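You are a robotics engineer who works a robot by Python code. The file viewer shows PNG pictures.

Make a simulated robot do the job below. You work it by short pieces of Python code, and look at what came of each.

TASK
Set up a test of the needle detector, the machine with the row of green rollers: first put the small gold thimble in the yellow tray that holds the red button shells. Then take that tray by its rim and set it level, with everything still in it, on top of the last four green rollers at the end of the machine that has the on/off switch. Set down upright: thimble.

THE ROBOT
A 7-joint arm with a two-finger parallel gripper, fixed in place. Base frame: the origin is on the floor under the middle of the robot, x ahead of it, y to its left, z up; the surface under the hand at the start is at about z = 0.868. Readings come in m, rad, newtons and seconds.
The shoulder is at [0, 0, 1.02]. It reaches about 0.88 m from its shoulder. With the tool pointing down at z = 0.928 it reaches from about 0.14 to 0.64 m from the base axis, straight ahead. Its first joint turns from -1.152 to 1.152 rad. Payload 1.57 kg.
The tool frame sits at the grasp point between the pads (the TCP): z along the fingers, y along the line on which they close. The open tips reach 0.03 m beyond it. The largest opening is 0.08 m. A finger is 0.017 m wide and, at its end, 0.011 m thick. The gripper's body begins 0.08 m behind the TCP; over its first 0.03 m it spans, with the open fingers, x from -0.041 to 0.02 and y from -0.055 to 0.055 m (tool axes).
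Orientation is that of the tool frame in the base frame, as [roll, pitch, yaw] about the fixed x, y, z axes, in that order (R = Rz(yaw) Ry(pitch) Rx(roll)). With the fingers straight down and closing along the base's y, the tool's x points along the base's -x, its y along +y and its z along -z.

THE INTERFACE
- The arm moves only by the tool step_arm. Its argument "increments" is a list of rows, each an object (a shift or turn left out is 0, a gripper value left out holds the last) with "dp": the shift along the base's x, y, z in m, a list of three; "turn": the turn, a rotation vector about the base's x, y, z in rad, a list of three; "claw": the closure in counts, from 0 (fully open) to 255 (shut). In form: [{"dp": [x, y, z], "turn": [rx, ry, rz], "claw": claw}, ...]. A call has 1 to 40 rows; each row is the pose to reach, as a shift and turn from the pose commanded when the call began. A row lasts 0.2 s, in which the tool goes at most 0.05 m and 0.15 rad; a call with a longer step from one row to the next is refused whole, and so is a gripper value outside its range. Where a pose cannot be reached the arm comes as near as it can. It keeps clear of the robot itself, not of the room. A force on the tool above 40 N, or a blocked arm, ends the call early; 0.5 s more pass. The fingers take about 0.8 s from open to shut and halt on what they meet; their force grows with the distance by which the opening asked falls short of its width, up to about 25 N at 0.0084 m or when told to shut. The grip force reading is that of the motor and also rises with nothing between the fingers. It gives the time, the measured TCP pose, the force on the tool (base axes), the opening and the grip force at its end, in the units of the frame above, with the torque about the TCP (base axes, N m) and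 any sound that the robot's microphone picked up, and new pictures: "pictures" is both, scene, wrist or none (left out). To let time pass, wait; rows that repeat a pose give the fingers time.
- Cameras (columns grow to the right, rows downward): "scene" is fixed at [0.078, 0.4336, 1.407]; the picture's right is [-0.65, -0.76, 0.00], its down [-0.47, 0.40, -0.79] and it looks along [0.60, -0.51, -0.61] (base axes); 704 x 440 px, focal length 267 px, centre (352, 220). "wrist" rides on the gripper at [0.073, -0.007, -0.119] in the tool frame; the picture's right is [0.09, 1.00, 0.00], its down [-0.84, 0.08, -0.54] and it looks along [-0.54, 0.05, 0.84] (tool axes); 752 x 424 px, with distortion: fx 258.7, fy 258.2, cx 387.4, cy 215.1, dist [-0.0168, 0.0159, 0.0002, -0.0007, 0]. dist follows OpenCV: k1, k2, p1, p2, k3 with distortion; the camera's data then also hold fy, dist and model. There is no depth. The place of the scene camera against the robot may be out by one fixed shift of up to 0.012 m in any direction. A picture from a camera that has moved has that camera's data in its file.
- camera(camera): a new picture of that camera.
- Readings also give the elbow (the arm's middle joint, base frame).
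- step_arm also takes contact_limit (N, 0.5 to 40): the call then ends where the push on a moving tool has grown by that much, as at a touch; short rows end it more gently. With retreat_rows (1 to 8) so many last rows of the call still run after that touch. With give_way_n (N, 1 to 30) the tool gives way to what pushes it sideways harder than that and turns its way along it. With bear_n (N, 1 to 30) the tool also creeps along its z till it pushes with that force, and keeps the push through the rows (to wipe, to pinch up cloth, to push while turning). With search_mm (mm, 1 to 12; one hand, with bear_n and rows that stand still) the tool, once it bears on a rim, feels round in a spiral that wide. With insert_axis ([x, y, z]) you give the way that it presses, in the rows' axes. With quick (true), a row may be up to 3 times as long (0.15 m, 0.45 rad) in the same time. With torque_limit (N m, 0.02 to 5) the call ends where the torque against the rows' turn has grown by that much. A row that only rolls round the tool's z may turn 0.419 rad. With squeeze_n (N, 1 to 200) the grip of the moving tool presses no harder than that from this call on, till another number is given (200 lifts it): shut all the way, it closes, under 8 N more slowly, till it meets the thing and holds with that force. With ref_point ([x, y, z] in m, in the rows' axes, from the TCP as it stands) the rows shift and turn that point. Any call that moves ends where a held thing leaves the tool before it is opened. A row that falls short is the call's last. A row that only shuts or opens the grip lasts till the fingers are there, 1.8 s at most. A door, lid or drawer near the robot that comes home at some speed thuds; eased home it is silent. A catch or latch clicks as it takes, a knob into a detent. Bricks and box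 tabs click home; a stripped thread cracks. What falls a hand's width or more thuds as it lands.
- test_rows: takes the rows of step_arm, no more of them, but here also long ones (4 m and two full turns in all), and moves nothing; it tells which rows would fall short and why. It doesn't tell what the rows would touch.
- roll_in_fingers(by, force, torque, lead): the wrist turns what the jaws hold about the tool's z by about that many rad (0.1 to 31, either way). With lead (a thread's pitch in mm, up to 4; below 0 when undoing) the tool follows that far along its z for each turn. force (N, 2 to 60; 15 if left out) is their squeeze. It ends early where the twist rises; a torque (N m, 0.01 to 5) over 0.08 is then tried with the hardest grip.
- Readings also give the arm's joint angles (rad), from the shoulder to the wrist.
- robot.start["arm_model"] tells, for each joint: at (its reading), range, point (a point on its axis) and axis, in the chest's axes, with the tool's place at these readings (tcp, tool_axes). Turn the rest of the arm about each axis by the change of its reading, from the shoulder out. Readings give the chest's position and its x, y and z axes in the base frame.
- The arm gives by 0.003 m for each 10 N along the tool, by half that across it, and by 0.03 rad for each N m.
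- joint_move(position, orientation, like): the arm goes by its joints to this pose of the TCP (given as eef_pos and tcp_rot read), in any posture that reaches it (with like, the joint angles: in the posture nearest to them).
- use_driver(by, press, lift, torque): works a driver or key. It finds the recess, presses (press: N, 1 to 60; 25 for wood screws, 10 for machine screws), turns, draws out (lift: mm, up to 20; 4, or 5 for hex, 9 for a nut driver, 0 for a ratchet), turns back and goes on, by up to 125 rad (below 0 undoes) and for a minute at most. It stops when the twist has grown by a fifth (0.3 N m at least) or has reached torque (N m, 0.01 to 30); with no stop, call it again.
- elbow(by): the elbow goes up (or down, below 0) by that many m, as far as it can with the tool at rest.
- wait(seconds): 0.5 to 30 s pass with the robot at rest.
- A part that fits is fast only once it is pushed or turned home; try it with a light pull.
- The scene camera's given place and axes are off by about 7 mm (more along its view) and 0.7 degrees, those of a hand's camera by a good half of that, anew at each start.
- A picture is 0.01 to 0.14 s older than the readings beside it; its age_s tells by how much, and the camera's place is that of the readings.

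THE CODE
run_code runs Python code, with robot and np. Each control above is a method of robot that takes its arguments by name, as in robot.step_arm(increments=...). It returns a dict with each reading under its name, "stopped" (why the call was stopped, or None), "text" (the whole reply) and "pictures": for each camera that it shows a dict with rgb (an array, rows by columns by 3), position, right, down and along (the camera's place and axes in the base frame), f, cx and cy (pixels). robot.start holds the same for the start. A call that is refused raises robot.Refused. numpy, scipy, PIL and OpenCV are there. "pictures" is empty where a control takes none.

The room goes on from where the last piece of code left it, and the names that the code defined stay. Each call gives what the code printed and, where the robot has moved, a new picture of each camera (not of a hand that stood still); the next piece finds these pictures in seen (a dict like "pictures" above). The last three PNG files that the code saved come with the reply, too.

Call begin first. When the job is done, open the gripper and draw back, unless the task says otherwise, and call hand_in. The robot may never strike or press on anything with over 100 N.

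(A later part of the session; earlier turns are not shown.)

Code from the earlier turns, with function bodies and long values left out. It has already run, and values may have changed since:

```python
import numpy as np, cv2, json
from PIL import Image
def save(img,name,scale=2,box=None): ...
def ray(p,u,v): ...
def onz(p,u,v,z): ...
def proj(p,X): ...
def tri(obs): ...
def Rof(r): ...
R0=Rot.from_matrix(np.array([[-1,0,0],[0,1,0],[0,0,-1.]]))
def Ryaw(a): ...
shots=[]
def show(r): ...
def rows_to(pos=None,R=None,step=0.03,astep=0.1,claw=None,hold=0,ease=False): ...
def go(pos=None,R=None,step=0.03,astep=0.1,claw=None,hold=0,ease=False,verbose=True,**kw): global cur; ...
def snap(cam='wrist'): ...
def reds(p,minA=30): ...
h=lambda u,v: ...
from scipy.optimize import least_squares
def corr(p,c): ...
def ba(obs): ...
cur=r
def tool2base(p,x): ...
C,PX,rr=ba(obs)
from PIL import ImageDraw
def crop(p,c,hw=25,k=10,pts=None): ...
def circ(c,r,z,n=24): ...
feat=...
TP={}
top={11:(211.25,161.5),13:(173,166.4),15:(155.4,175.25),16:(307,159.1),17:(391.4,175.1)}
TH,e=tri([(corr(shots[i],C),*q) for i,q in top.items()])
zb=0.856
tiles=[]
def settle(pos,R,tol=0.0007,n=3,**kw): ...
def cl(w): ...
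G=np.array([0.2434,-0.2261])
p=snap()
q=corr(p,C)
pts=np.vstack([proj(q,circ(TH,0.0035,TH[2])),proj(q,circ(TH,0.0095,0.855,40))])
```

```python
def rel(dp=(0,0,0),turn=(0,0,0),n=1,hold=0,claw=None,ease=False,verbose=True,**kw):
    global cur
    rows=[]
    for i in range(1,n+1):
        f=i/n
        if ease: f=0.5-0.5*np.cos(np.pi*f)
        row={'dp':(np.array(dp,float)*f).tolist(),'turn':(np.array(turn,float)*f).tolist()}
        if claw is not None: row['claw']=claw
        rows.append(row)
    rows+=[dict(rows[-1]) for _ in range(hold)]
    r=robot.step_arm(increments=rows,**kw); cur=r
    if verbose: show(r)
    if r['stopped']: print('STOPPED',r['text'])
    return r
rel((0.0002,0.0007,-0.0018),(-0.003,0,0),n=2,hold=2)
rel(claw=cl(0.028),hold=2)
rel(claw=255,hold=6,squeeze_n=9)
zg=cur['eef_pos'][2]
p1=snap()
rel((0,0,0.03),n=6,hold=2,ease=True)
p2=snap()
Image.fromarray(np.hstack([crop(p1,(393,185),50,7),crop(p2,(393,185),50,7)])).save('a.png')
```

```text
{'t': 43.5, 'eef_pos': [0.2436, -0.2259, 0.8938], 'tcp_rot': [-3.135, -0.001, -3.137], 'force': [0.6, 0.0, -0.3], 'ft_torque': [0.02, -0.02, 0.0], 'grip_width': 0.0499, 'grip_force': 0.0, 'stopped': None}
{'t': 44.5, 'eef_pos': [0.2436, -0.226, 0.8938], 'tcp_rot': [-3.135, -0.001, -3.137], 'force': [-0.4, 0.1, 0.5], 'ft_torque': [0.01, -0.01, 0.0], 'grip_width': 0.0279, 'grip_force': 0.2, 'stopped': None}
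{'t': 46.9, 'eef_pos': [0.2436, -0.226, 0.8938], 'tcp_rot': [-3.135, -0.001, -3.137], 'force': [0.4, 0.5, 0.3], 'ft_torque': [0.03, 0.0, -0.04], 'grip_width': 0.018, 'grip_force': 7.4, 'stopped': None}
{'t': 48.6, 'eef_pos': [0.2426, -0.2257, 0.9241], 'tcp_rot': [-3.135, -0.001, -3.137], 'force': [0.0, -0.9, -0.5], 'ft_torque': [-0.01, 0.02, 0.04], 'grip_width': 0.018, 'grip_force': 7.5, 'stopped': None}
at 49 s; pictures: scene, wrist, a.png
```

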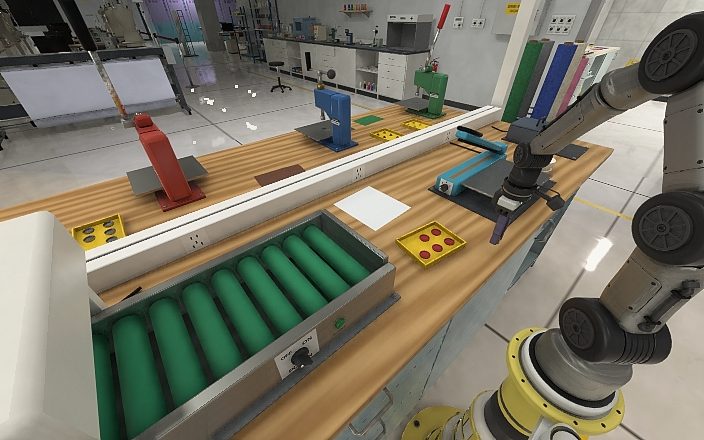

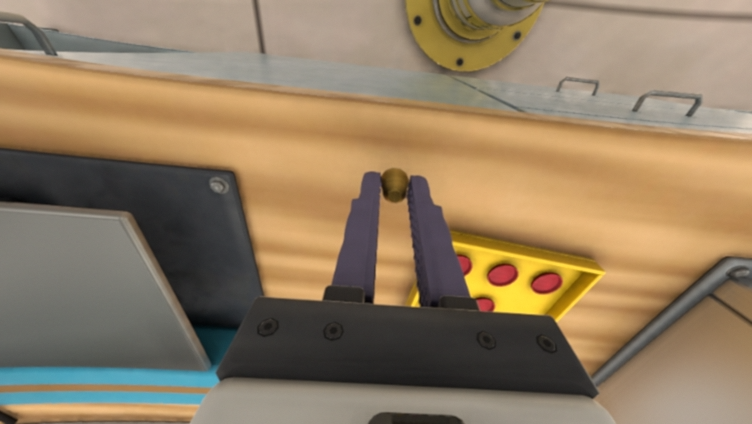

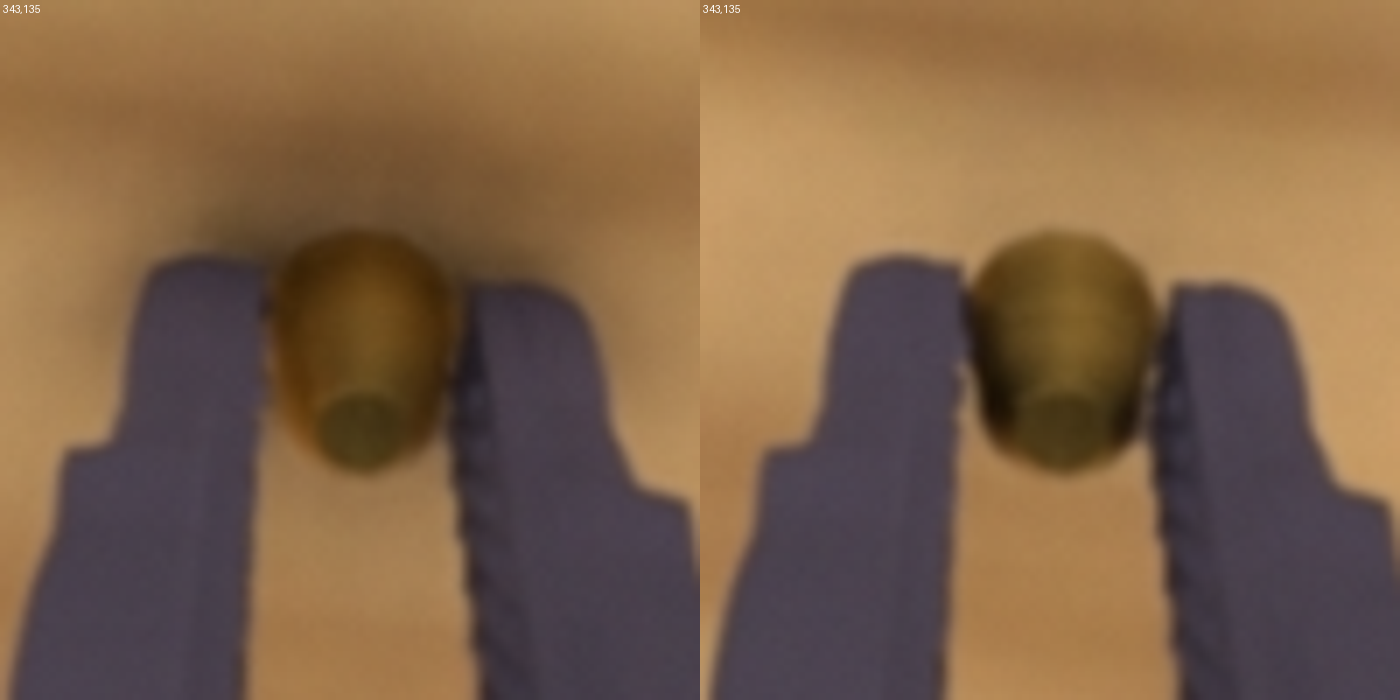

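```python
RT=Ryaw(-0.132)
go([0.243,-0.226,0.95],R0,step=0.02,ease=True,verbose=False)
go([0.3965,-0.068,0.95],RT,step=0.03,ease=True,hold=1)
p=snap(); print(len(shots)-1,[(float(a),float(b),c) for a,b,c in reds(p)])
go([0.3965,-0.068,0.918],RT,step=0.01,ease=True,hold=2)
p=snap(); q=corr(p,C)
def overlay(q,pts,name,k=2,box=None):
    img=q['rgb']; x0=y0=0
    if box is not None: x0,y0,x1,y1=box; img=img[y0:y1,x0:x1]
    im=Image.fromarray(img).resize((int(img.shape[1]*k),int(img.shape[0]*k)),Image.BICUBIC); d=ImageDraw.Draw(im)
    for u,v in proj(q,pts):
        a,b=(u-x0+0.5)*k,(v-y0+0.5)*k; d.ellipse((a-1.5,b-1.5,a+1.5,b+1.5),fill=(0,255,255))
    im.save(name)
pts=np.vstack([circ(PX[n],0.0145,0.862) for n in PX]+[TP[k][None] for k in ('tn-','tn+','tf+','tf-')]+[circ([0.3965,-0.068],0.0095,0.858)])
overlay(q,pts,'a.png',3,(180,0,600,300))
```

```text
{'t': 52.2, 'eef_pos': [0.3966, -0.0674, 0.9507], 'tcp_rot': [3.137, 0.001, 3.008], 'force': [0.0, 0.1, 0.4], 'ft_torque': [-0.02, -0.02, -0.01], 'grip_width': 0.018, 'grip_force': 7.5, 'stopped': None}
21 [(267.0, 78.56, 1342), (334.78, 85.7, 1274), (401.0, 92.71, 1214), (276.56, 146.78, 848), (335.86, 152.07, 800)]
{'t': 53.9, 'eef_pos': [0.3958, -0.0694, 0.9165], 'tcp_rot': [-3.14, -0.003, 3.008], 'force': [-0.4, -1.0, -0.3], 'ft_torque': [0.0, 0.0, 0.03], 'grip_width': 0.018, 'grip_force': 7.4, 'stopped': None}
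at 54 s; pictures: scene, wrist, a.png
```

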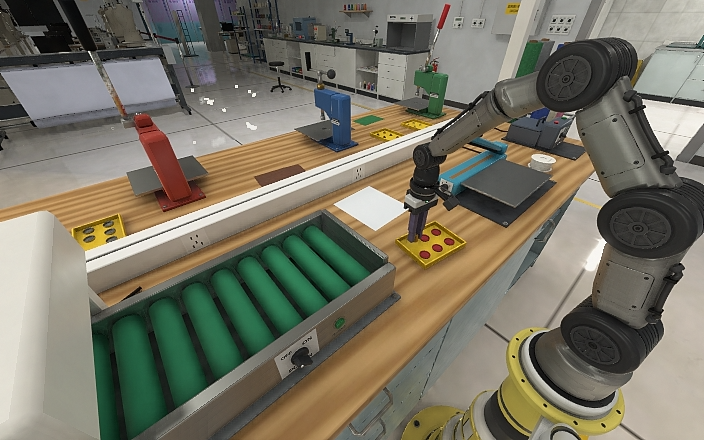

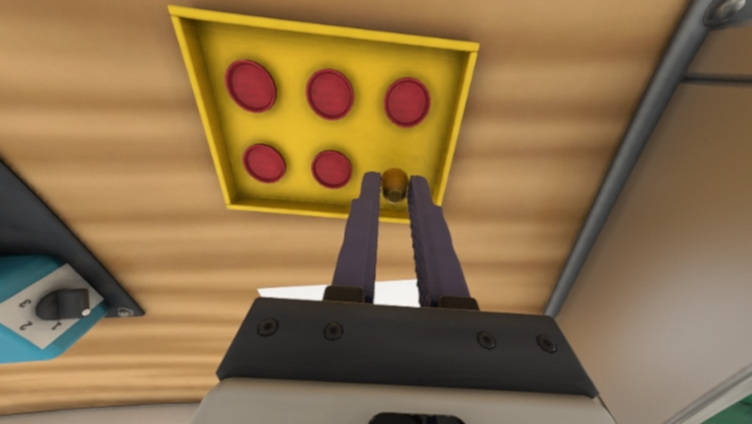

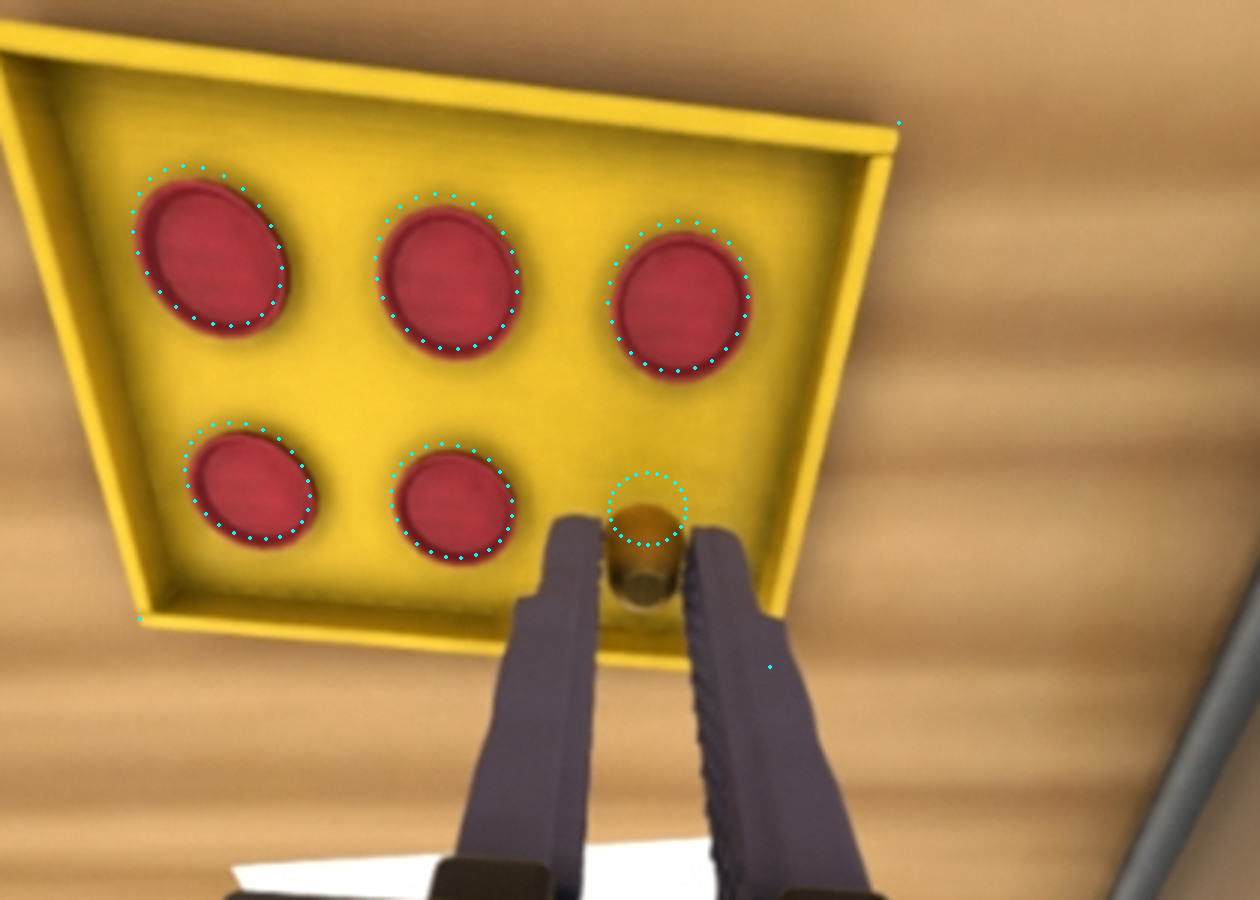

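```python
rel((0.0003,0.0007,-0.0135),n=5,hold=2,ease=True)
z=cur['eef_pos'][2]
rel((0,0,0.8940-z),n=14,contact_limit=2.5,hold=1)
r=robot.wait(seconds=0.6); cur=r; print(r['text'])
p=snap()
Image.fromarray(np.hstack([crop(p2,(393,185),50,7),crop(p,(393,185),50,7)])).save('a.png')
```

```text
{'t': 55.4, 'eef_pos': [0.3969, -0.0696, 0.9031], 'tcp_rot': [-3.14, -0.003, 3.008], 'force': [0.1, 0.6, -0.6], 'ft_torque': [0.04, 0.01, -0.01], 'grip_width': 0.018, 'grip_force': 6.9, 'stopped': None}
{'t': 58.2, 'eef_pos': [0.3969, -0.0699, 0.8982], 'tcp_rot': [-3.14, -0.003, 3.008], 'force': [0.6, -0.6, -0.4], 'ft_torque': [-0.02, 0.01, -0.01], 'grip_width': 0.018, 'grip_force': 7.8, 'stopped': "stopped in row 11: the force on the tool changed by as much as was asked; the commanded pose now lies on the row's line, as far along as the tool got"}
STOPPED t: 58.2
eef_pos: [0.3969, -0.0699, 0.8982]
tcp_rot: [-3.14, -0.003, 3.008]
force: [0.6, -0.6, -0.4]
ft_torque: [-0.02, 0.01, -0.01]
grip_width: 0.018
grip_force: 7.8
joint angles: [0.175, 0.269, 0.447, 1.712, 0.0, 0.717, -0.04]
elbow: [0.1899, -0.0323, 1.3196]
joints allow a turn about the tool's z of: [2.967, -2.967]
chest position: [0.0001, -0.0001, 1.0206]
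chest axes: [[1.0, 0.0, 0.0], [0.0, 1.0, 0.0], [0.0, 0.0, 1.0]]
stopped in row 11: the force on the tool changed by as much as was asked; the commanded pose now lies on the row's line, as far along as the tool got
t: 58.8
eef_pos: [0.3969, -0.0699, 0.8982]
tcp_rot: [-3.14, -0.003, 3.008]
force: [0.5, -0.3, -0.5]
mean force: [0.17, -0.19, 0.17]
ft_torque: [-0.01, -0.03, -0.02]
grip_width: 0.018
grip_force: 7.4
joint angles: [0.175, 0.269, 0.447, 1.712, 0.0, 0.717, -0.04]
elbow: [0.1899, -0.0323, 1.3196]
chest position: [0.0001, -0.0001, 1.0206]
chest axes: [[1.0, 0.0, 0.0], [0.0, 1.0, 0.0], [0.0, 0.0, 1.0]]
at 59 s; pictures: scene, wrist, a.png
```

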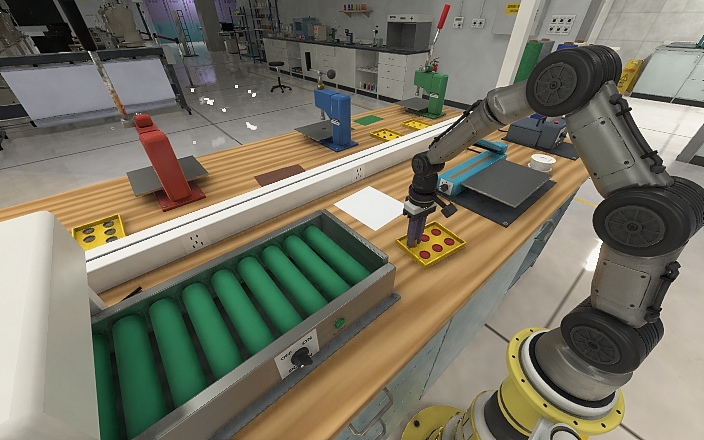

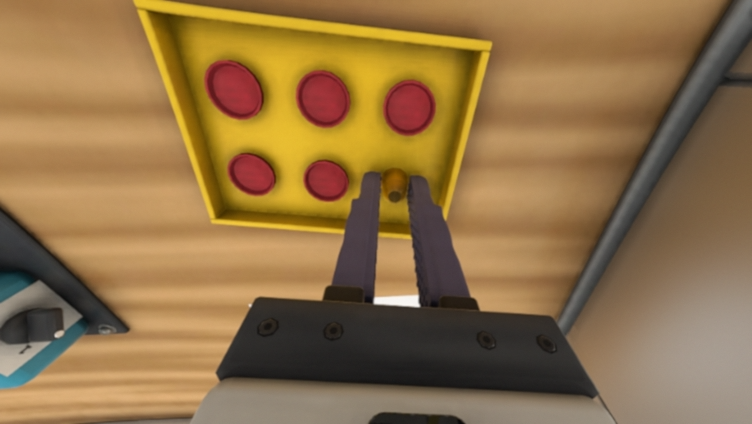

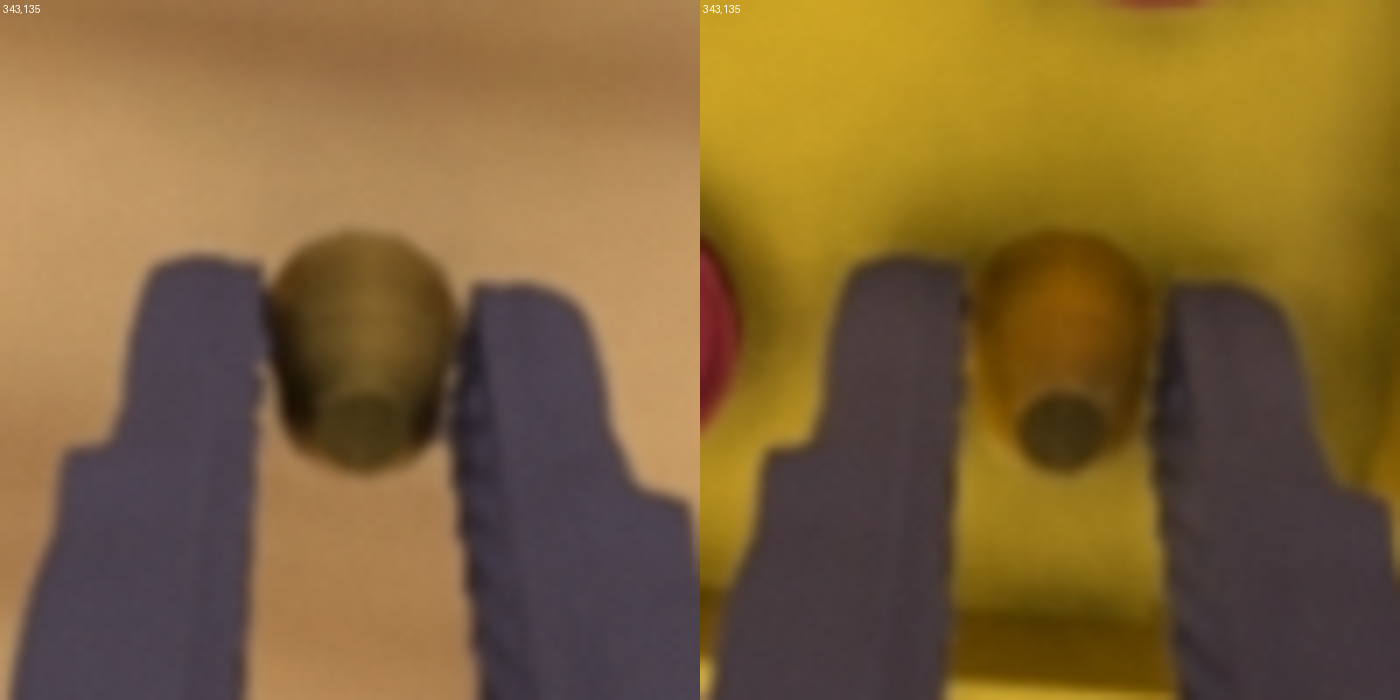

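```python
rel(claw=cl(0.024),hold=2)
rel(claw=cl(0.029),hold=2)
p=snap()
rel((0,0,0.05),n=10,hold=2,ease=True)
p3=snap()
Image.fromarray(np.hstack([crop(p,(393,185),50,7),crop(p3,(393,165),50,7)])).save('a.png')
save(snap('scene')['rgb'],'b.png',8,(385,205,505,285))
```

```text
{'t': 59.8, 'eef_pos': [0.397, -0.0699, 0.8982], 'tcp_rot': [-3.14, -0.003, 3.008], 'force': [0.9, -0.1, 0.0], 'ft_torque': [-0.02, -0.01, -0.02], 'grip_width': 0.0235, 'grip_force': 0.1, 'stopped': None}
{'t': 60.8, 'eef_pos': [0.3966, -0.0696, 0.8982], 'tcp_rot': [-3.14, -0.003, 3.008], 'force': [-0.2, 0.1, 0.0], 'ft_torque': [0.01, 0.03, -0.01], 'grip_width': 0.0286, 'grip_force': 0.1, 'stopped': None}
{'t': 63.3, 'eef_pos': [0.3963, -0.0688, 0.949], 'tcp_rot': [-3.14, -0.002, 3.008], 'force': [-0.1, 0.0, 0.5], 'ft_torque': [0.01, -0.02, -0.02], 'grip_width': 0.0286, 'grip_force': 0.0, 'stopped': None}
at 63 s; pictures: scene, wrist, a.png, b.png
```

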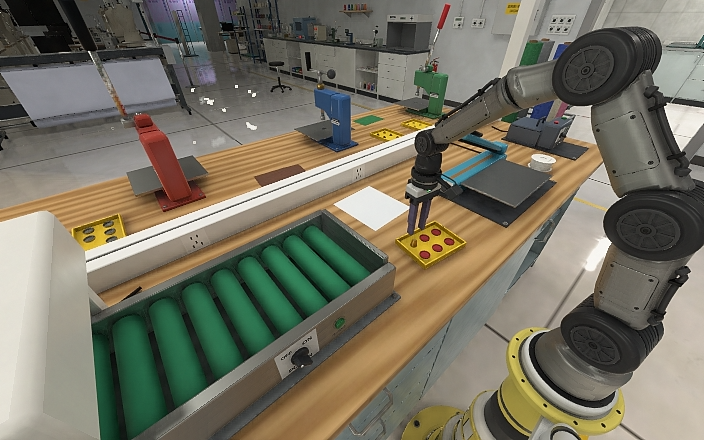

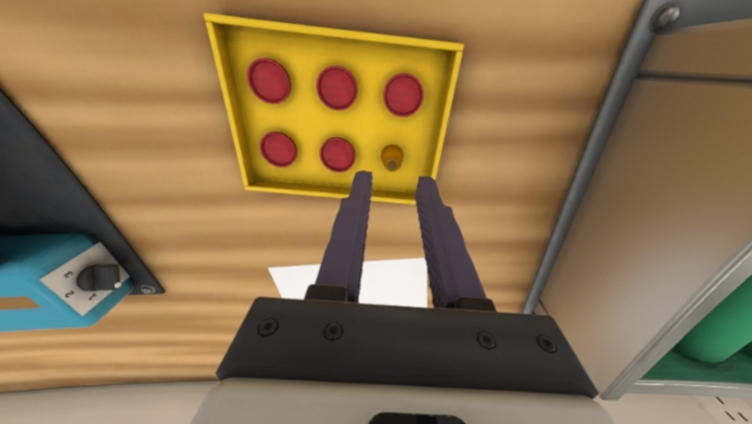

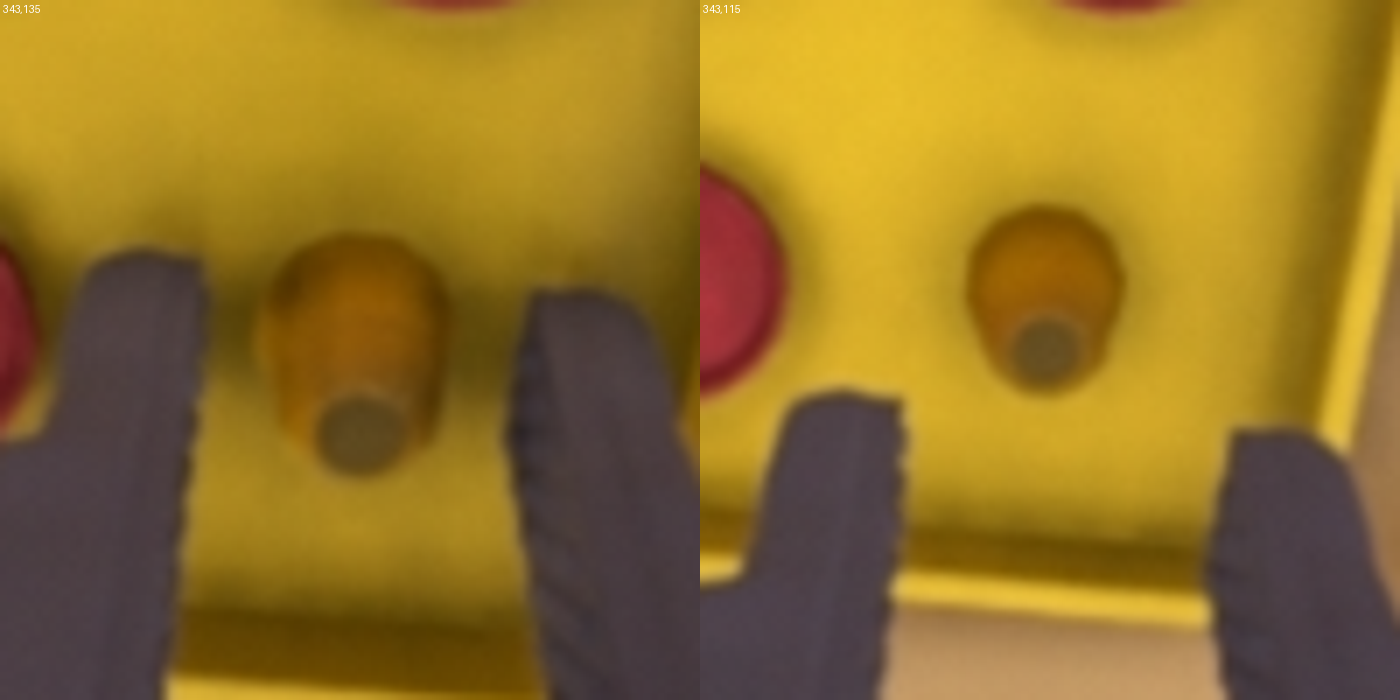

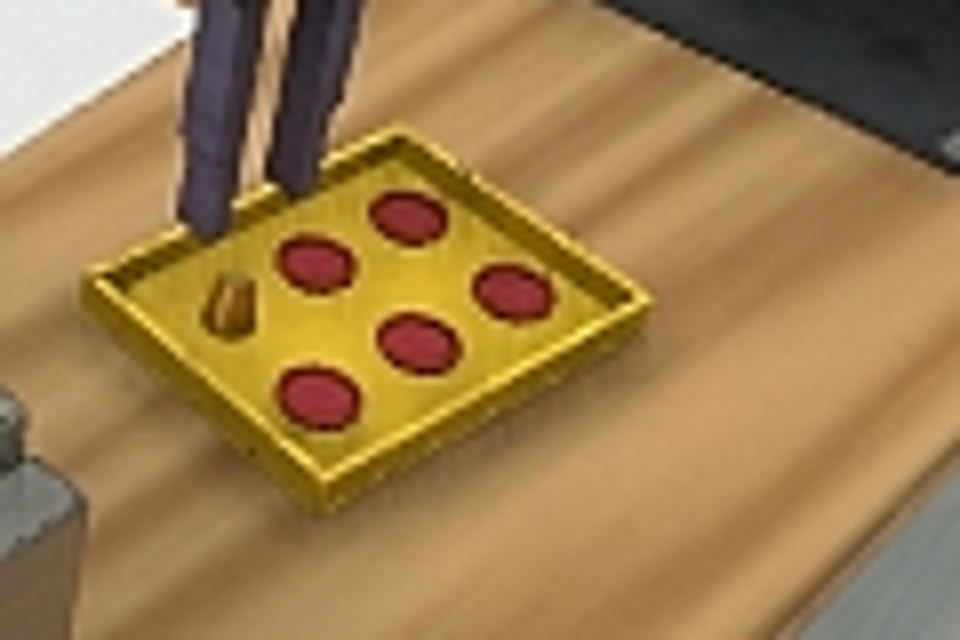

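```python
go([0.39,-0.06,1.08],R0,step=0.035,claw=0,verbose=False)
M=[]
for P,a in [([0.44,0.10,1.09],0),([0.45,0.22,1.09],0),([0.38,0.20,1.05],0),([0.44,0.24,1.08],1.5)]:
    t=robot.test_rows(increments=rows_to(P,Ryaw(a)))['text']
    if 'every row' not in t: print(t); continue
    go(P,Ryaw(a),hold=2); p=snap(); M.append(len(shots)-1)
print(M)
for i,n in zip((M[0],M[1],M[3]),'abc'): save(shots[i]['rgb'],n+'.png',2)
```

```text
{'t': 66.3, 'eef_pos': [0.4429, 0.1033, 1.0893], 'tcp_rot': [-3.139, -0.005, 3.138], 'force': [0.5, 1.1, 0.3], 'ft_torque': [0.01, 0.01, 0.01], 'grip_width': 0.0799, 'grip_force': 0.0, 'stopped': None}
{'t': 67.7, 'eef_pos': [0.4487, 0.2181, 1.0913], 'tcp_rot': [3.136, 0.0, -3.136], 'force': [1.0, 0.7, -0.1], 'ft_torque': [0.02, -0.04, 0.02], 'grip_width': 0.0799, 'grip_force': 0.0, 'stopped': None}
{'t': 68.8, 'eef_pos': [0.379, 0.1998, 1.0485], 'tcp_rot': [3.141, 0.008, 3.139], 'force': [0.5, 0.3, -0.8], 'ft_torque': [-0.01, 0.0, -0.01], 'grip_width': 0.0799, 'grip_force': 0.0, 'stopped': None}
{'t': 72.5, 'eef_pos': [0.4398, 0.2399, 1.0806], 'tcp_rot': [-3.142, -0.004, -1.642], 'force': [0.9, -0.7, -0.1], 'ft_torque': [0.02, 0.01, -0.02], 'grip_width': 0.0799, 'grip_force': 0.1, 'stopped': None}
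[27, 28, 29, 30]
at 73 s; pictures: scene, wrist, a.png, b.png, c.png
```

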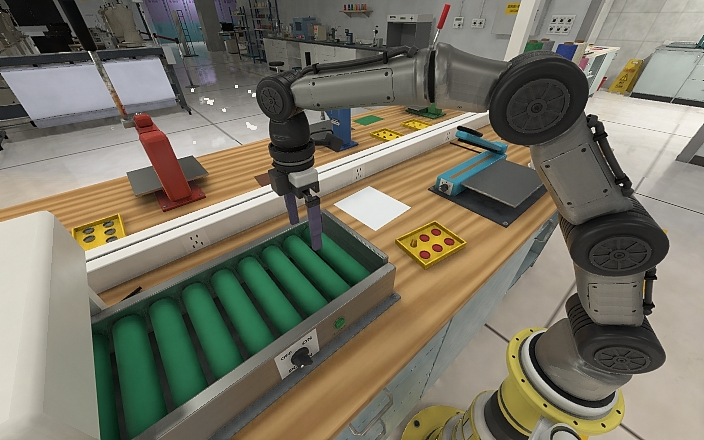

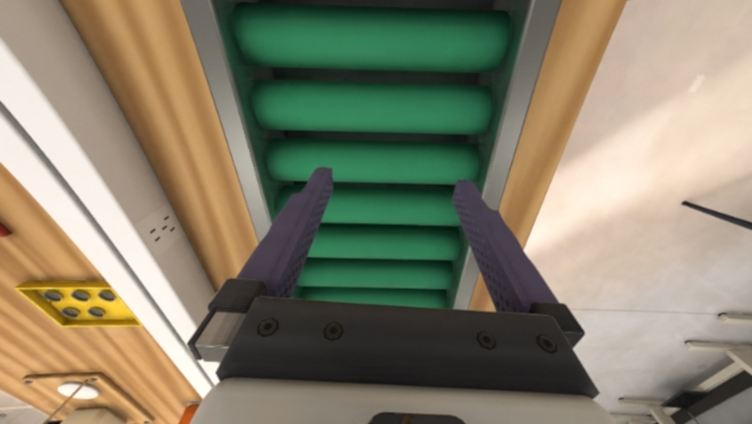

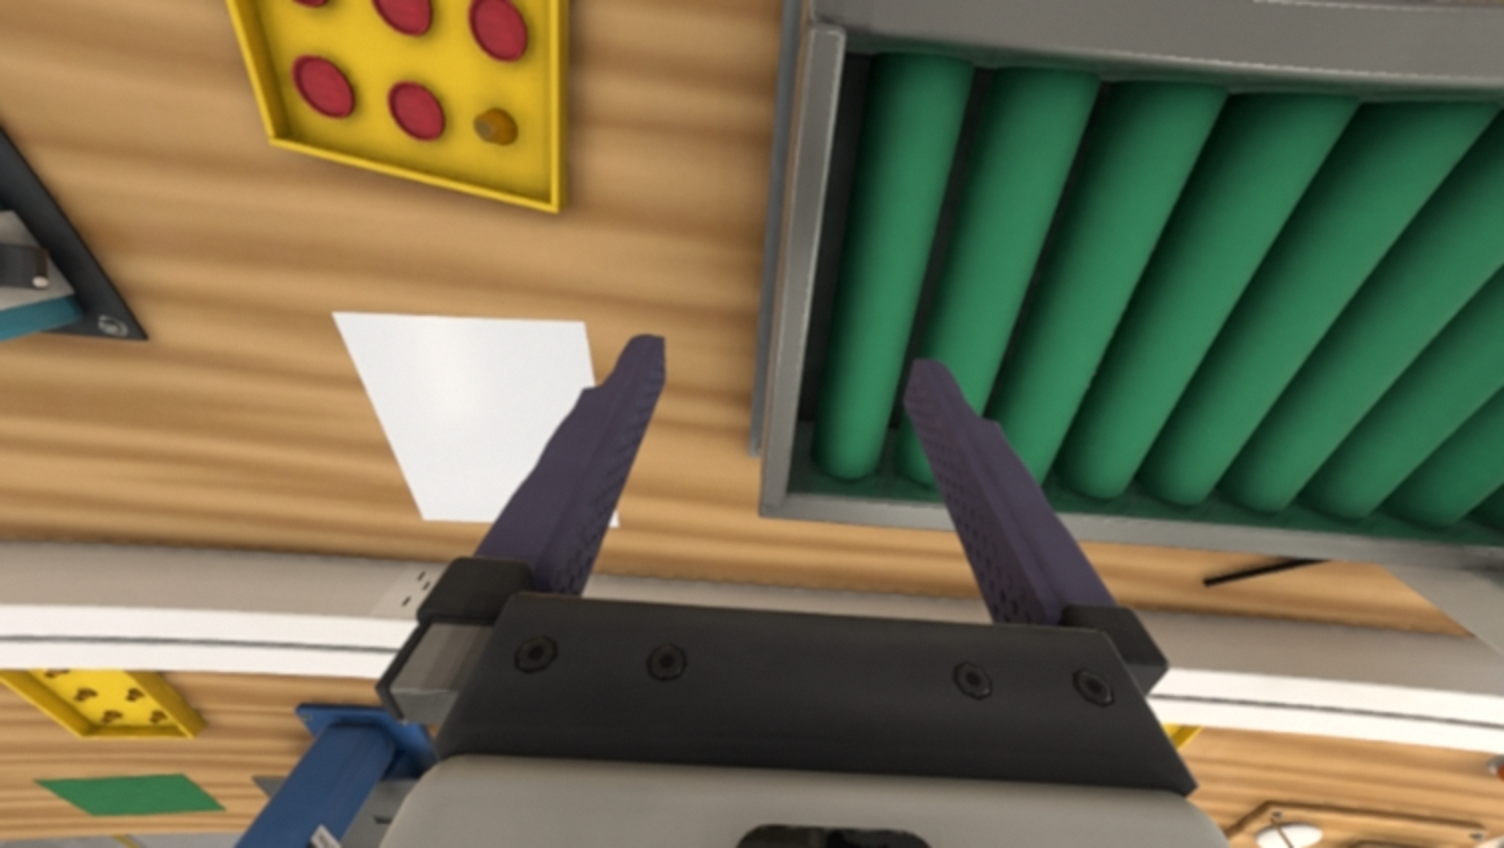

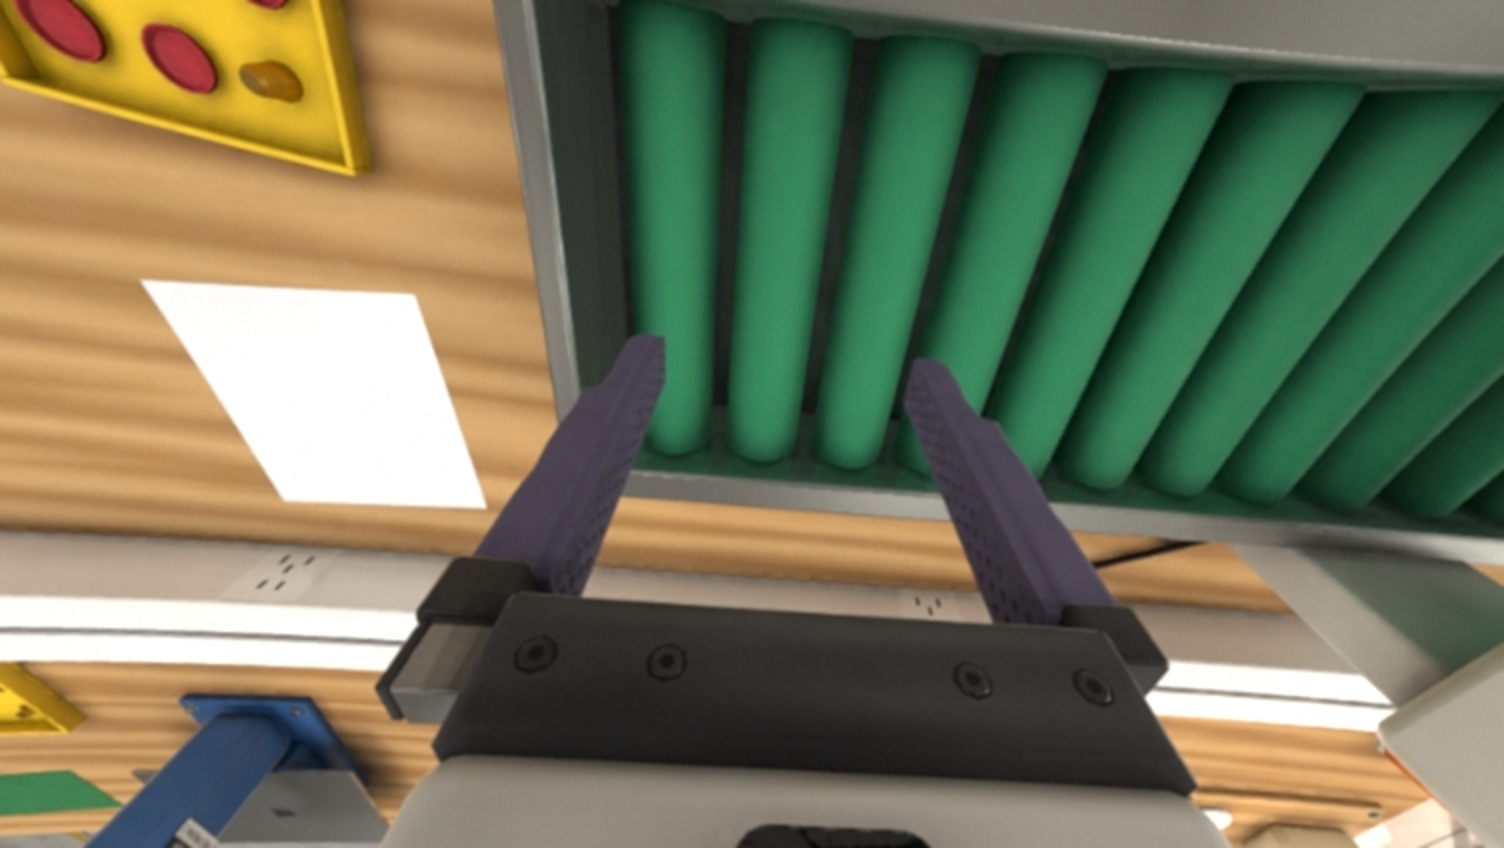

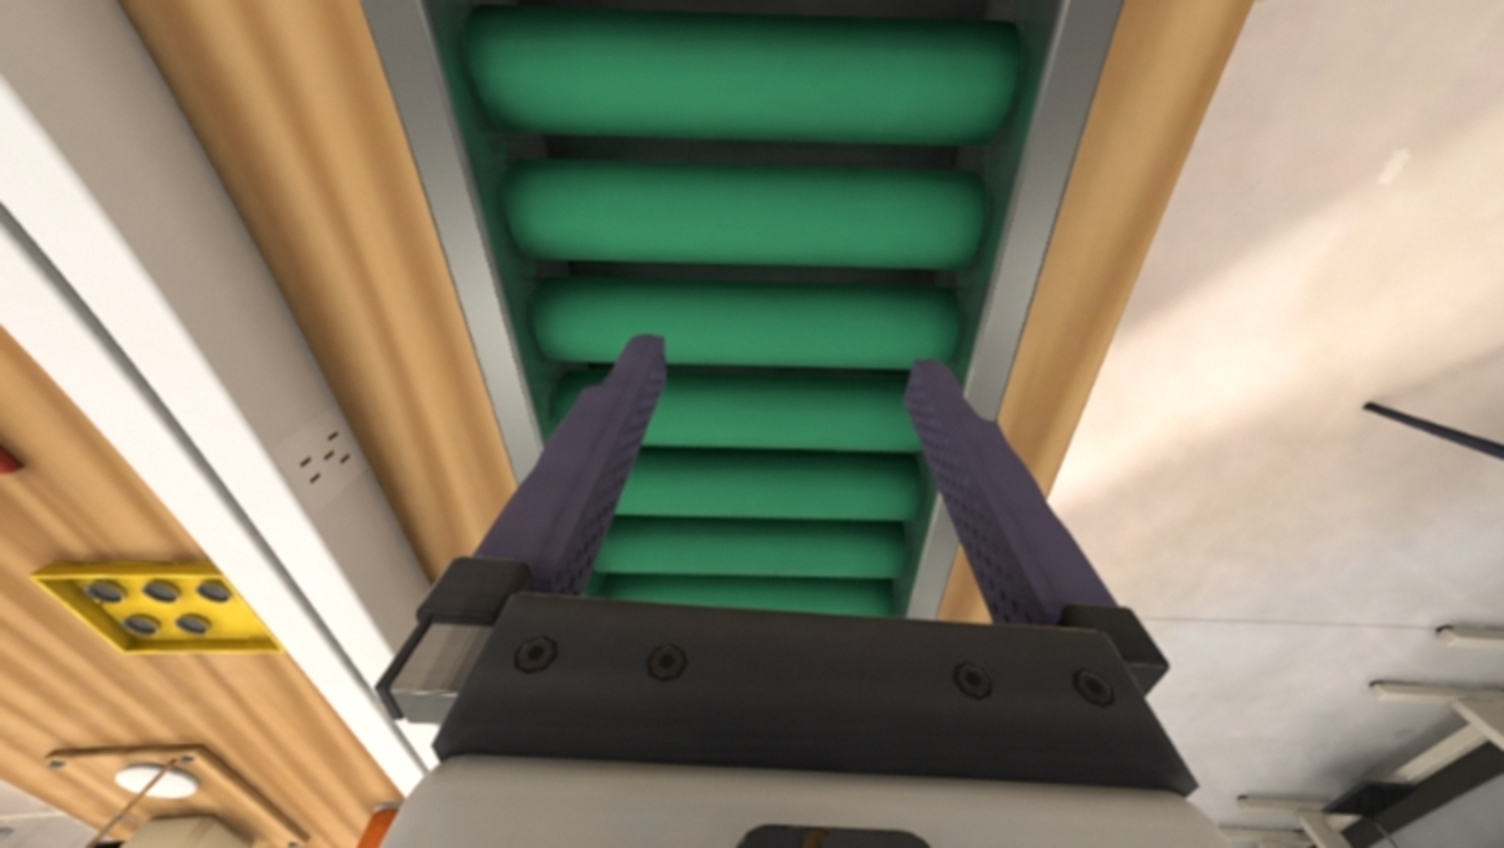

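```python
from scipy.ndimage import map_coordinates
E=[]
for i in (0,1,27,28,29,30):
    q=corr(shots[i],C); im=q['rgb'].astype(float); g=(im[...,1]-im[...,0])
    for x in (0.38,0.41,0.44):
        ys=np.arange(0.10,0.36,0.0003); uv=proj(q,np.stack([np.full_like(ys,x),ys,np.full_like(ys,0.915)],1))
        pr=map_coordinates(g,[uv[:,1],uv[:,0]],order=1,cval=np.nan)
        b=pr>25
        out=[]
        for j in range(1,len(ys)):
            if np.isfinite(pr[j]) and np.isfinite(pr[j-1]) and b[j]!=b[j-1]:
                out.append((round(ys[j],4),'+' if b[j] else '-')); E.append((i,x,ys[j],1 if b[j] else -1,uv[j]))
        if x==0.41: print(i,q['position'],[(float(a),c) for a,c in out])
feat={'endwall near outer top':{1:h(817,305),2:h(1062,362),27:h(812,27)},
'endwall near inner top':{1:h(836,308),2:h(1073,372),27:h(845,32)},
'far outer corner':{1:h(777,570),27:h(760,516),0:h(620,521)},
'far inner corner':{1:h(797,553),27:h(786,496),0:h(634,507)},
'rail near outer':{0:h(595,222),1:h(817,265),2:h(1055,325)}}
for k,v in feat.items():
    X,e=tri([(corr(shots[i],C),*q) for i,q in v.items()]); TP[k]=X; print(k,X,e)
```

```text
0 [0.2365 0.2204 1.327 ] [(0.1333, '+'), (0.1807, '-'), (0.1909, '+'), (0.2401, '-'), (0.2497, '+'), (0.2992, '-'), (0.3085, '+'), (0.3598, '-')]
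1 [0.2348 0.0667 1.2794] [(0.1348, '+'), (0.1816, '-'), (0.226, '+'), (0.2413, '-'), (0.2467, '+')]
27 [0.3686 0.0919 1.2091] [(0.1387, '+'), (0.1819, '-'), (0.1915, '+'), (0.2431, '-'), (0.25, '+'), (0.3061, '-'), (0.3082, '+')]
28 [0.374  0.2061 1.2117] [(0.1336, '+'), (0.1804, '-'), (0.1918, '+'), (0.2401, '-'), (0.2512, '+'), (0.3007, '-'), (0.3094, '+')]
29 [0.3024 0.1893 1.167 ] [(0.1351, '+'), (0.1807, '-'), (0.1924, '+'), (0.2401, '-'), (0.2512, '+'), (0.3013, '-'), (0.3085, '+')]
30 [0.4434 0.1664 1.1988] [(0.1369, '+'), (0.1825, '-'), (0.1936, '+'), (0.2419, '-'), (0.2521, '+'), (0.3028, '-'), (0.3082, '+')]
endwall near outer top [0.3408 0.1032 0.9659] [0.0015, 0.0041, 0.0032]
endwall near inner top [0.3432 0.1145 0.9652] [0.0015, 0.001, 0.0009]
far outer corner [0.5971 0.1007 0.9531] [0.0015, 0.0015, 0.0006]
far inner corner [0.5772 0.116  0.9526] [0.0036, 0.0029, 0.0014]
rail near outer [0.3204 0.101  0.9519] [0.0009, 0.0014, 0.001]
at 73 s; pictures: none, as the robot has not moved
```

```python
rays=[]
for i,x,y,sg,uv in E:
    k=int(round((y+sg*0.023-0.157)/0.059))
    if k<0 or k>3: continue
    if abs(y+sg*0.023-(0.157+0.059*k))>0.006: continue
    if i==1 and k>0: continue
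    if i==27 and k>1: continue
    if k==3: continue
    o,d=ray(corr(shots[i],C),*uv); rays.append((k,o,d,sg))
def f(x):
    y0,pt,zc,r,yaw=x; ax=np.array([np.cos(yaw),np.sin(yaw),0]); res=[]
    for k,o,d,sg in rays:
        n=np.cross(ax,d); n/=np.linalg.norm(n)
        res.append((abs(n@(np.array([0.44,y0+k*pt,zc])-o))-r)*1000)
    return res
r_=least_squares(f,[0.157,0.059,0.91,0.023,0],loss='soft_l1',x_scale=0.01); print(r_.x,np.std(r_.fun),len(rays)); print(np.sqrt(np.diag(np.linalg.inv(r_.jac.T@r_.jac))))
y0,pt,zc,rr_,yw=r_.x
q=corr(shots[30],C)
for uv in [(421,0),(545,450),(1062,0),(965,385),(360,0),(518,485),(1122,0),(1000,420)]:
    print(uv,onz(q,*h(*uv),0.953))
ctr=np.array([0.458,y0+1.5*pt]); zt=zc+rr_
def rect(c,hx,hy,z,n=20):
    t=np.linspace(-1,1,n); o=np.ones(n)
    P=np.vstack([np.stack([hx*t,hy*o],1),np.stack([hx*t,-hy*o],1),np.stack([hx*o,hy*t],1),np.stack([-hx*o,hy*t],1)])+c
    return np.c_[P,np.full(len(P),z)]
overlay(q,rect(ctr,0.06,0.08,zt),'a.png',2)
overlay(corr(shots[0],C),rect(ctr,0.06,0.08,zt),'b.png',2)
print(ctr,zt)
```

```text
[0.1579 0.0584 0.9174 0.0232 0.0005] 1.3514557693425364 88
[0.0003 0.0002 0.001  0.0002 0.006 ]
(421, 0) [0.5756 0.1386 0.953 ]
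(545, 450) [0.5745 0.3406 0.953 ]
(1062, 0) [0.3399 0.1328 0.953 ]
(965, 385) [0.3404 0.2922 0.953 ]
(360, 0) [0.5977 0.1395 0.953 ]
(518, 485) [0.5967 0.3672 0.953 ]
(1122, 0) [0.3181 0.1326 0.953 ]
(1000, 420) [0.316  0.3135 0.953 ]
[0.458  0.2455] 0.9406221025482456
at 73 s; pictures: a.png, b.png
```

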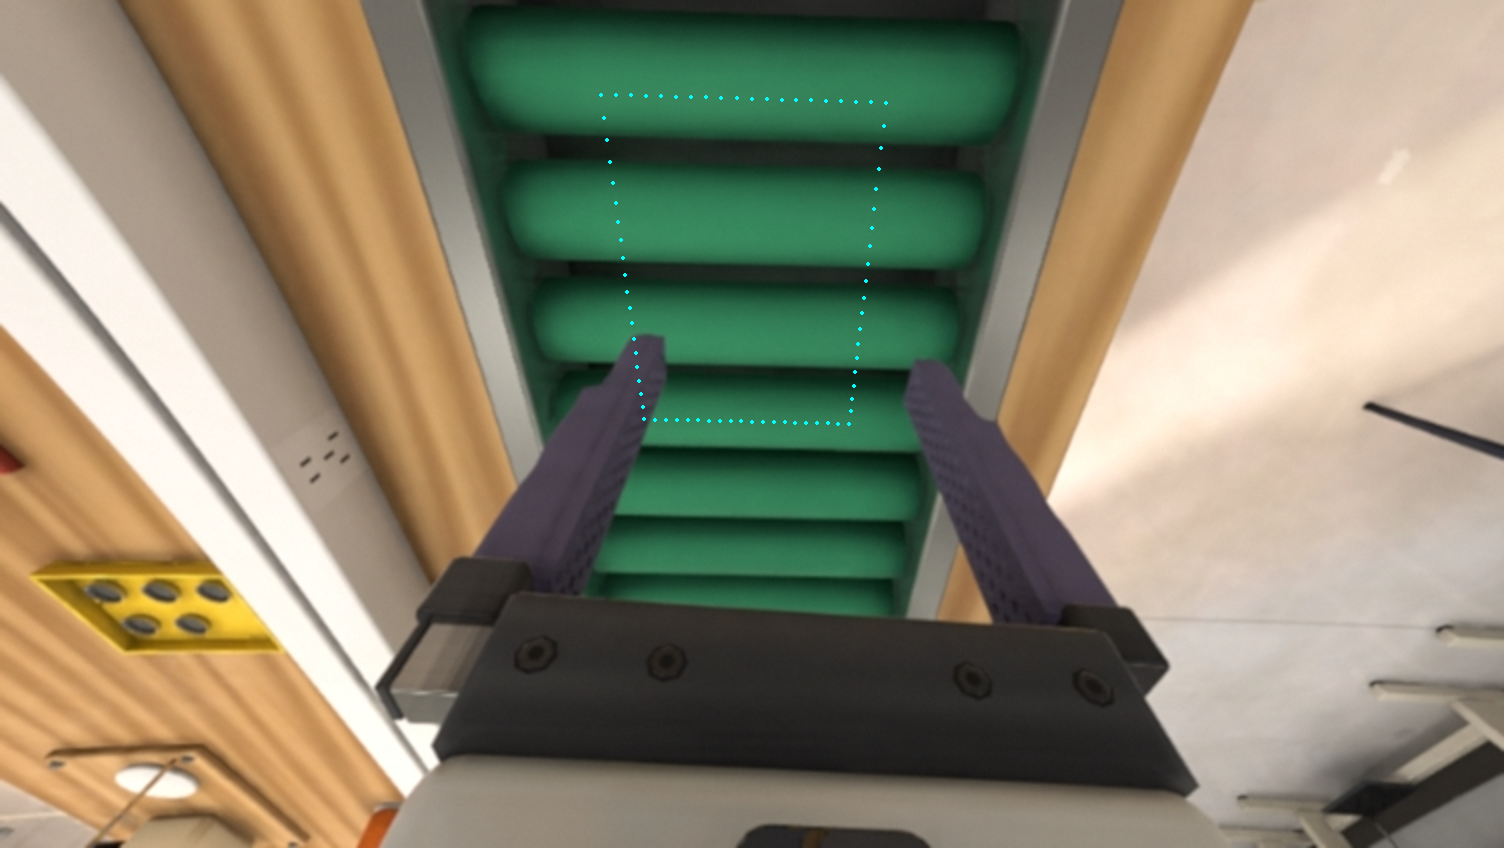

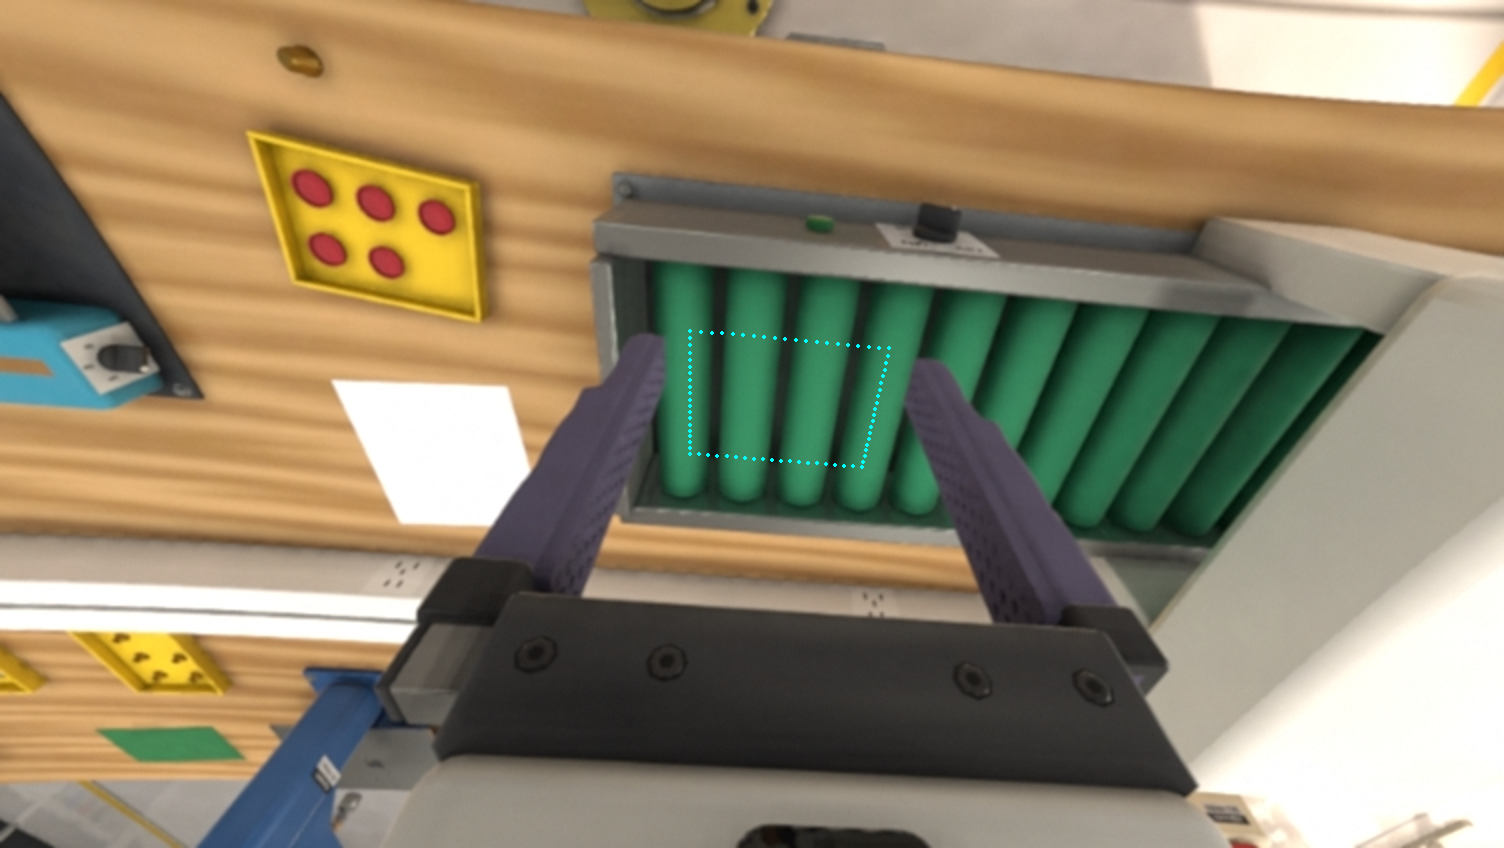

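```python
RG=Ryaw(np.pi/2-0.132)
nvec=np.array([np.cos(-0.132),np.sin(-0.132)]); tvec=np.array([-nvec[1],nvec[0]])
mid=(TP['tn-'][:2]+TP['tn+'][:2])/2+0.002*nvec; print(mid)
go([mid[0],mid[1],1.06],RG,step=0.035,claw=cl(0.04),verbose=False)
print(robot.test_rows(increments=rows_to([mid[0],mid[1],0.895],RG))['text'])
go([mid[0],mid[1],0.98],RG,step=0.03,hold=2); pa=snap()
go([mid[0],mid[1],0.925],RG,step=0.015,ease=True,hold=3); pb=snap()
save(pa['rgb'],'a.png',2); save(pb['rgb'],'b.png',4,(200,20,520,300))
print(cur['text'])
```

```text
[ 0.3106 -0.1013]
every row is in reach
{'t': 77.1, 'eef_pos': [0.3106, -0.101, 0.9791], 'tcp_rot': [3.138, -0.004, -1.703], 'force': [-0.5, -0.5, -0.1], 'ft_torque': [-0.01, -0.02, 0.0], 'grip_width': 0.0401, 'grip_force': 0.0, 'stopped': None}
{'t': 79.0, 'eef_pos': [0.3106, -0.1016, 0.9261], 'tcp_rot': [-3.14, 0.004, -1.699], 'force': [-0.2, -0.3, 0.9], 'ft_torque': [0.02, 0.02, 0.03], 'grip_width': 0.0401, 'grip_force': 0.0, 'stopped': None}
t: 79.0
eef_pos: [0.3106, -0.1016, 0.9261]
tcp_rot: [-3.14, 0.004, -1.699]
force: [-0.2, -0.3, 0.9]
mean force: [-0.1, 0.0, 0.08]
ft_torque: [0.02, 0.02, 0.03]
grip_width: 0.0401
grip_force: 0.0
joint angles: [0.318, -0.002, 0.531, 1.909, 0.005, 0.703, -1.763]
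elbow: [0.1113, -0.0382, 1.3491]
joints allow a turn about the tool's z of: [4.712, -1.222]
chest position: [0.0001, -0.0001, 1.0206]
chest axes: [[1.0, 0.0, 0.0], [0.0, 1.0, 0.0], [0.0, 0.0, 1.0]]
at 79 s; pictures: scene, wrist, a.png, b.png
```

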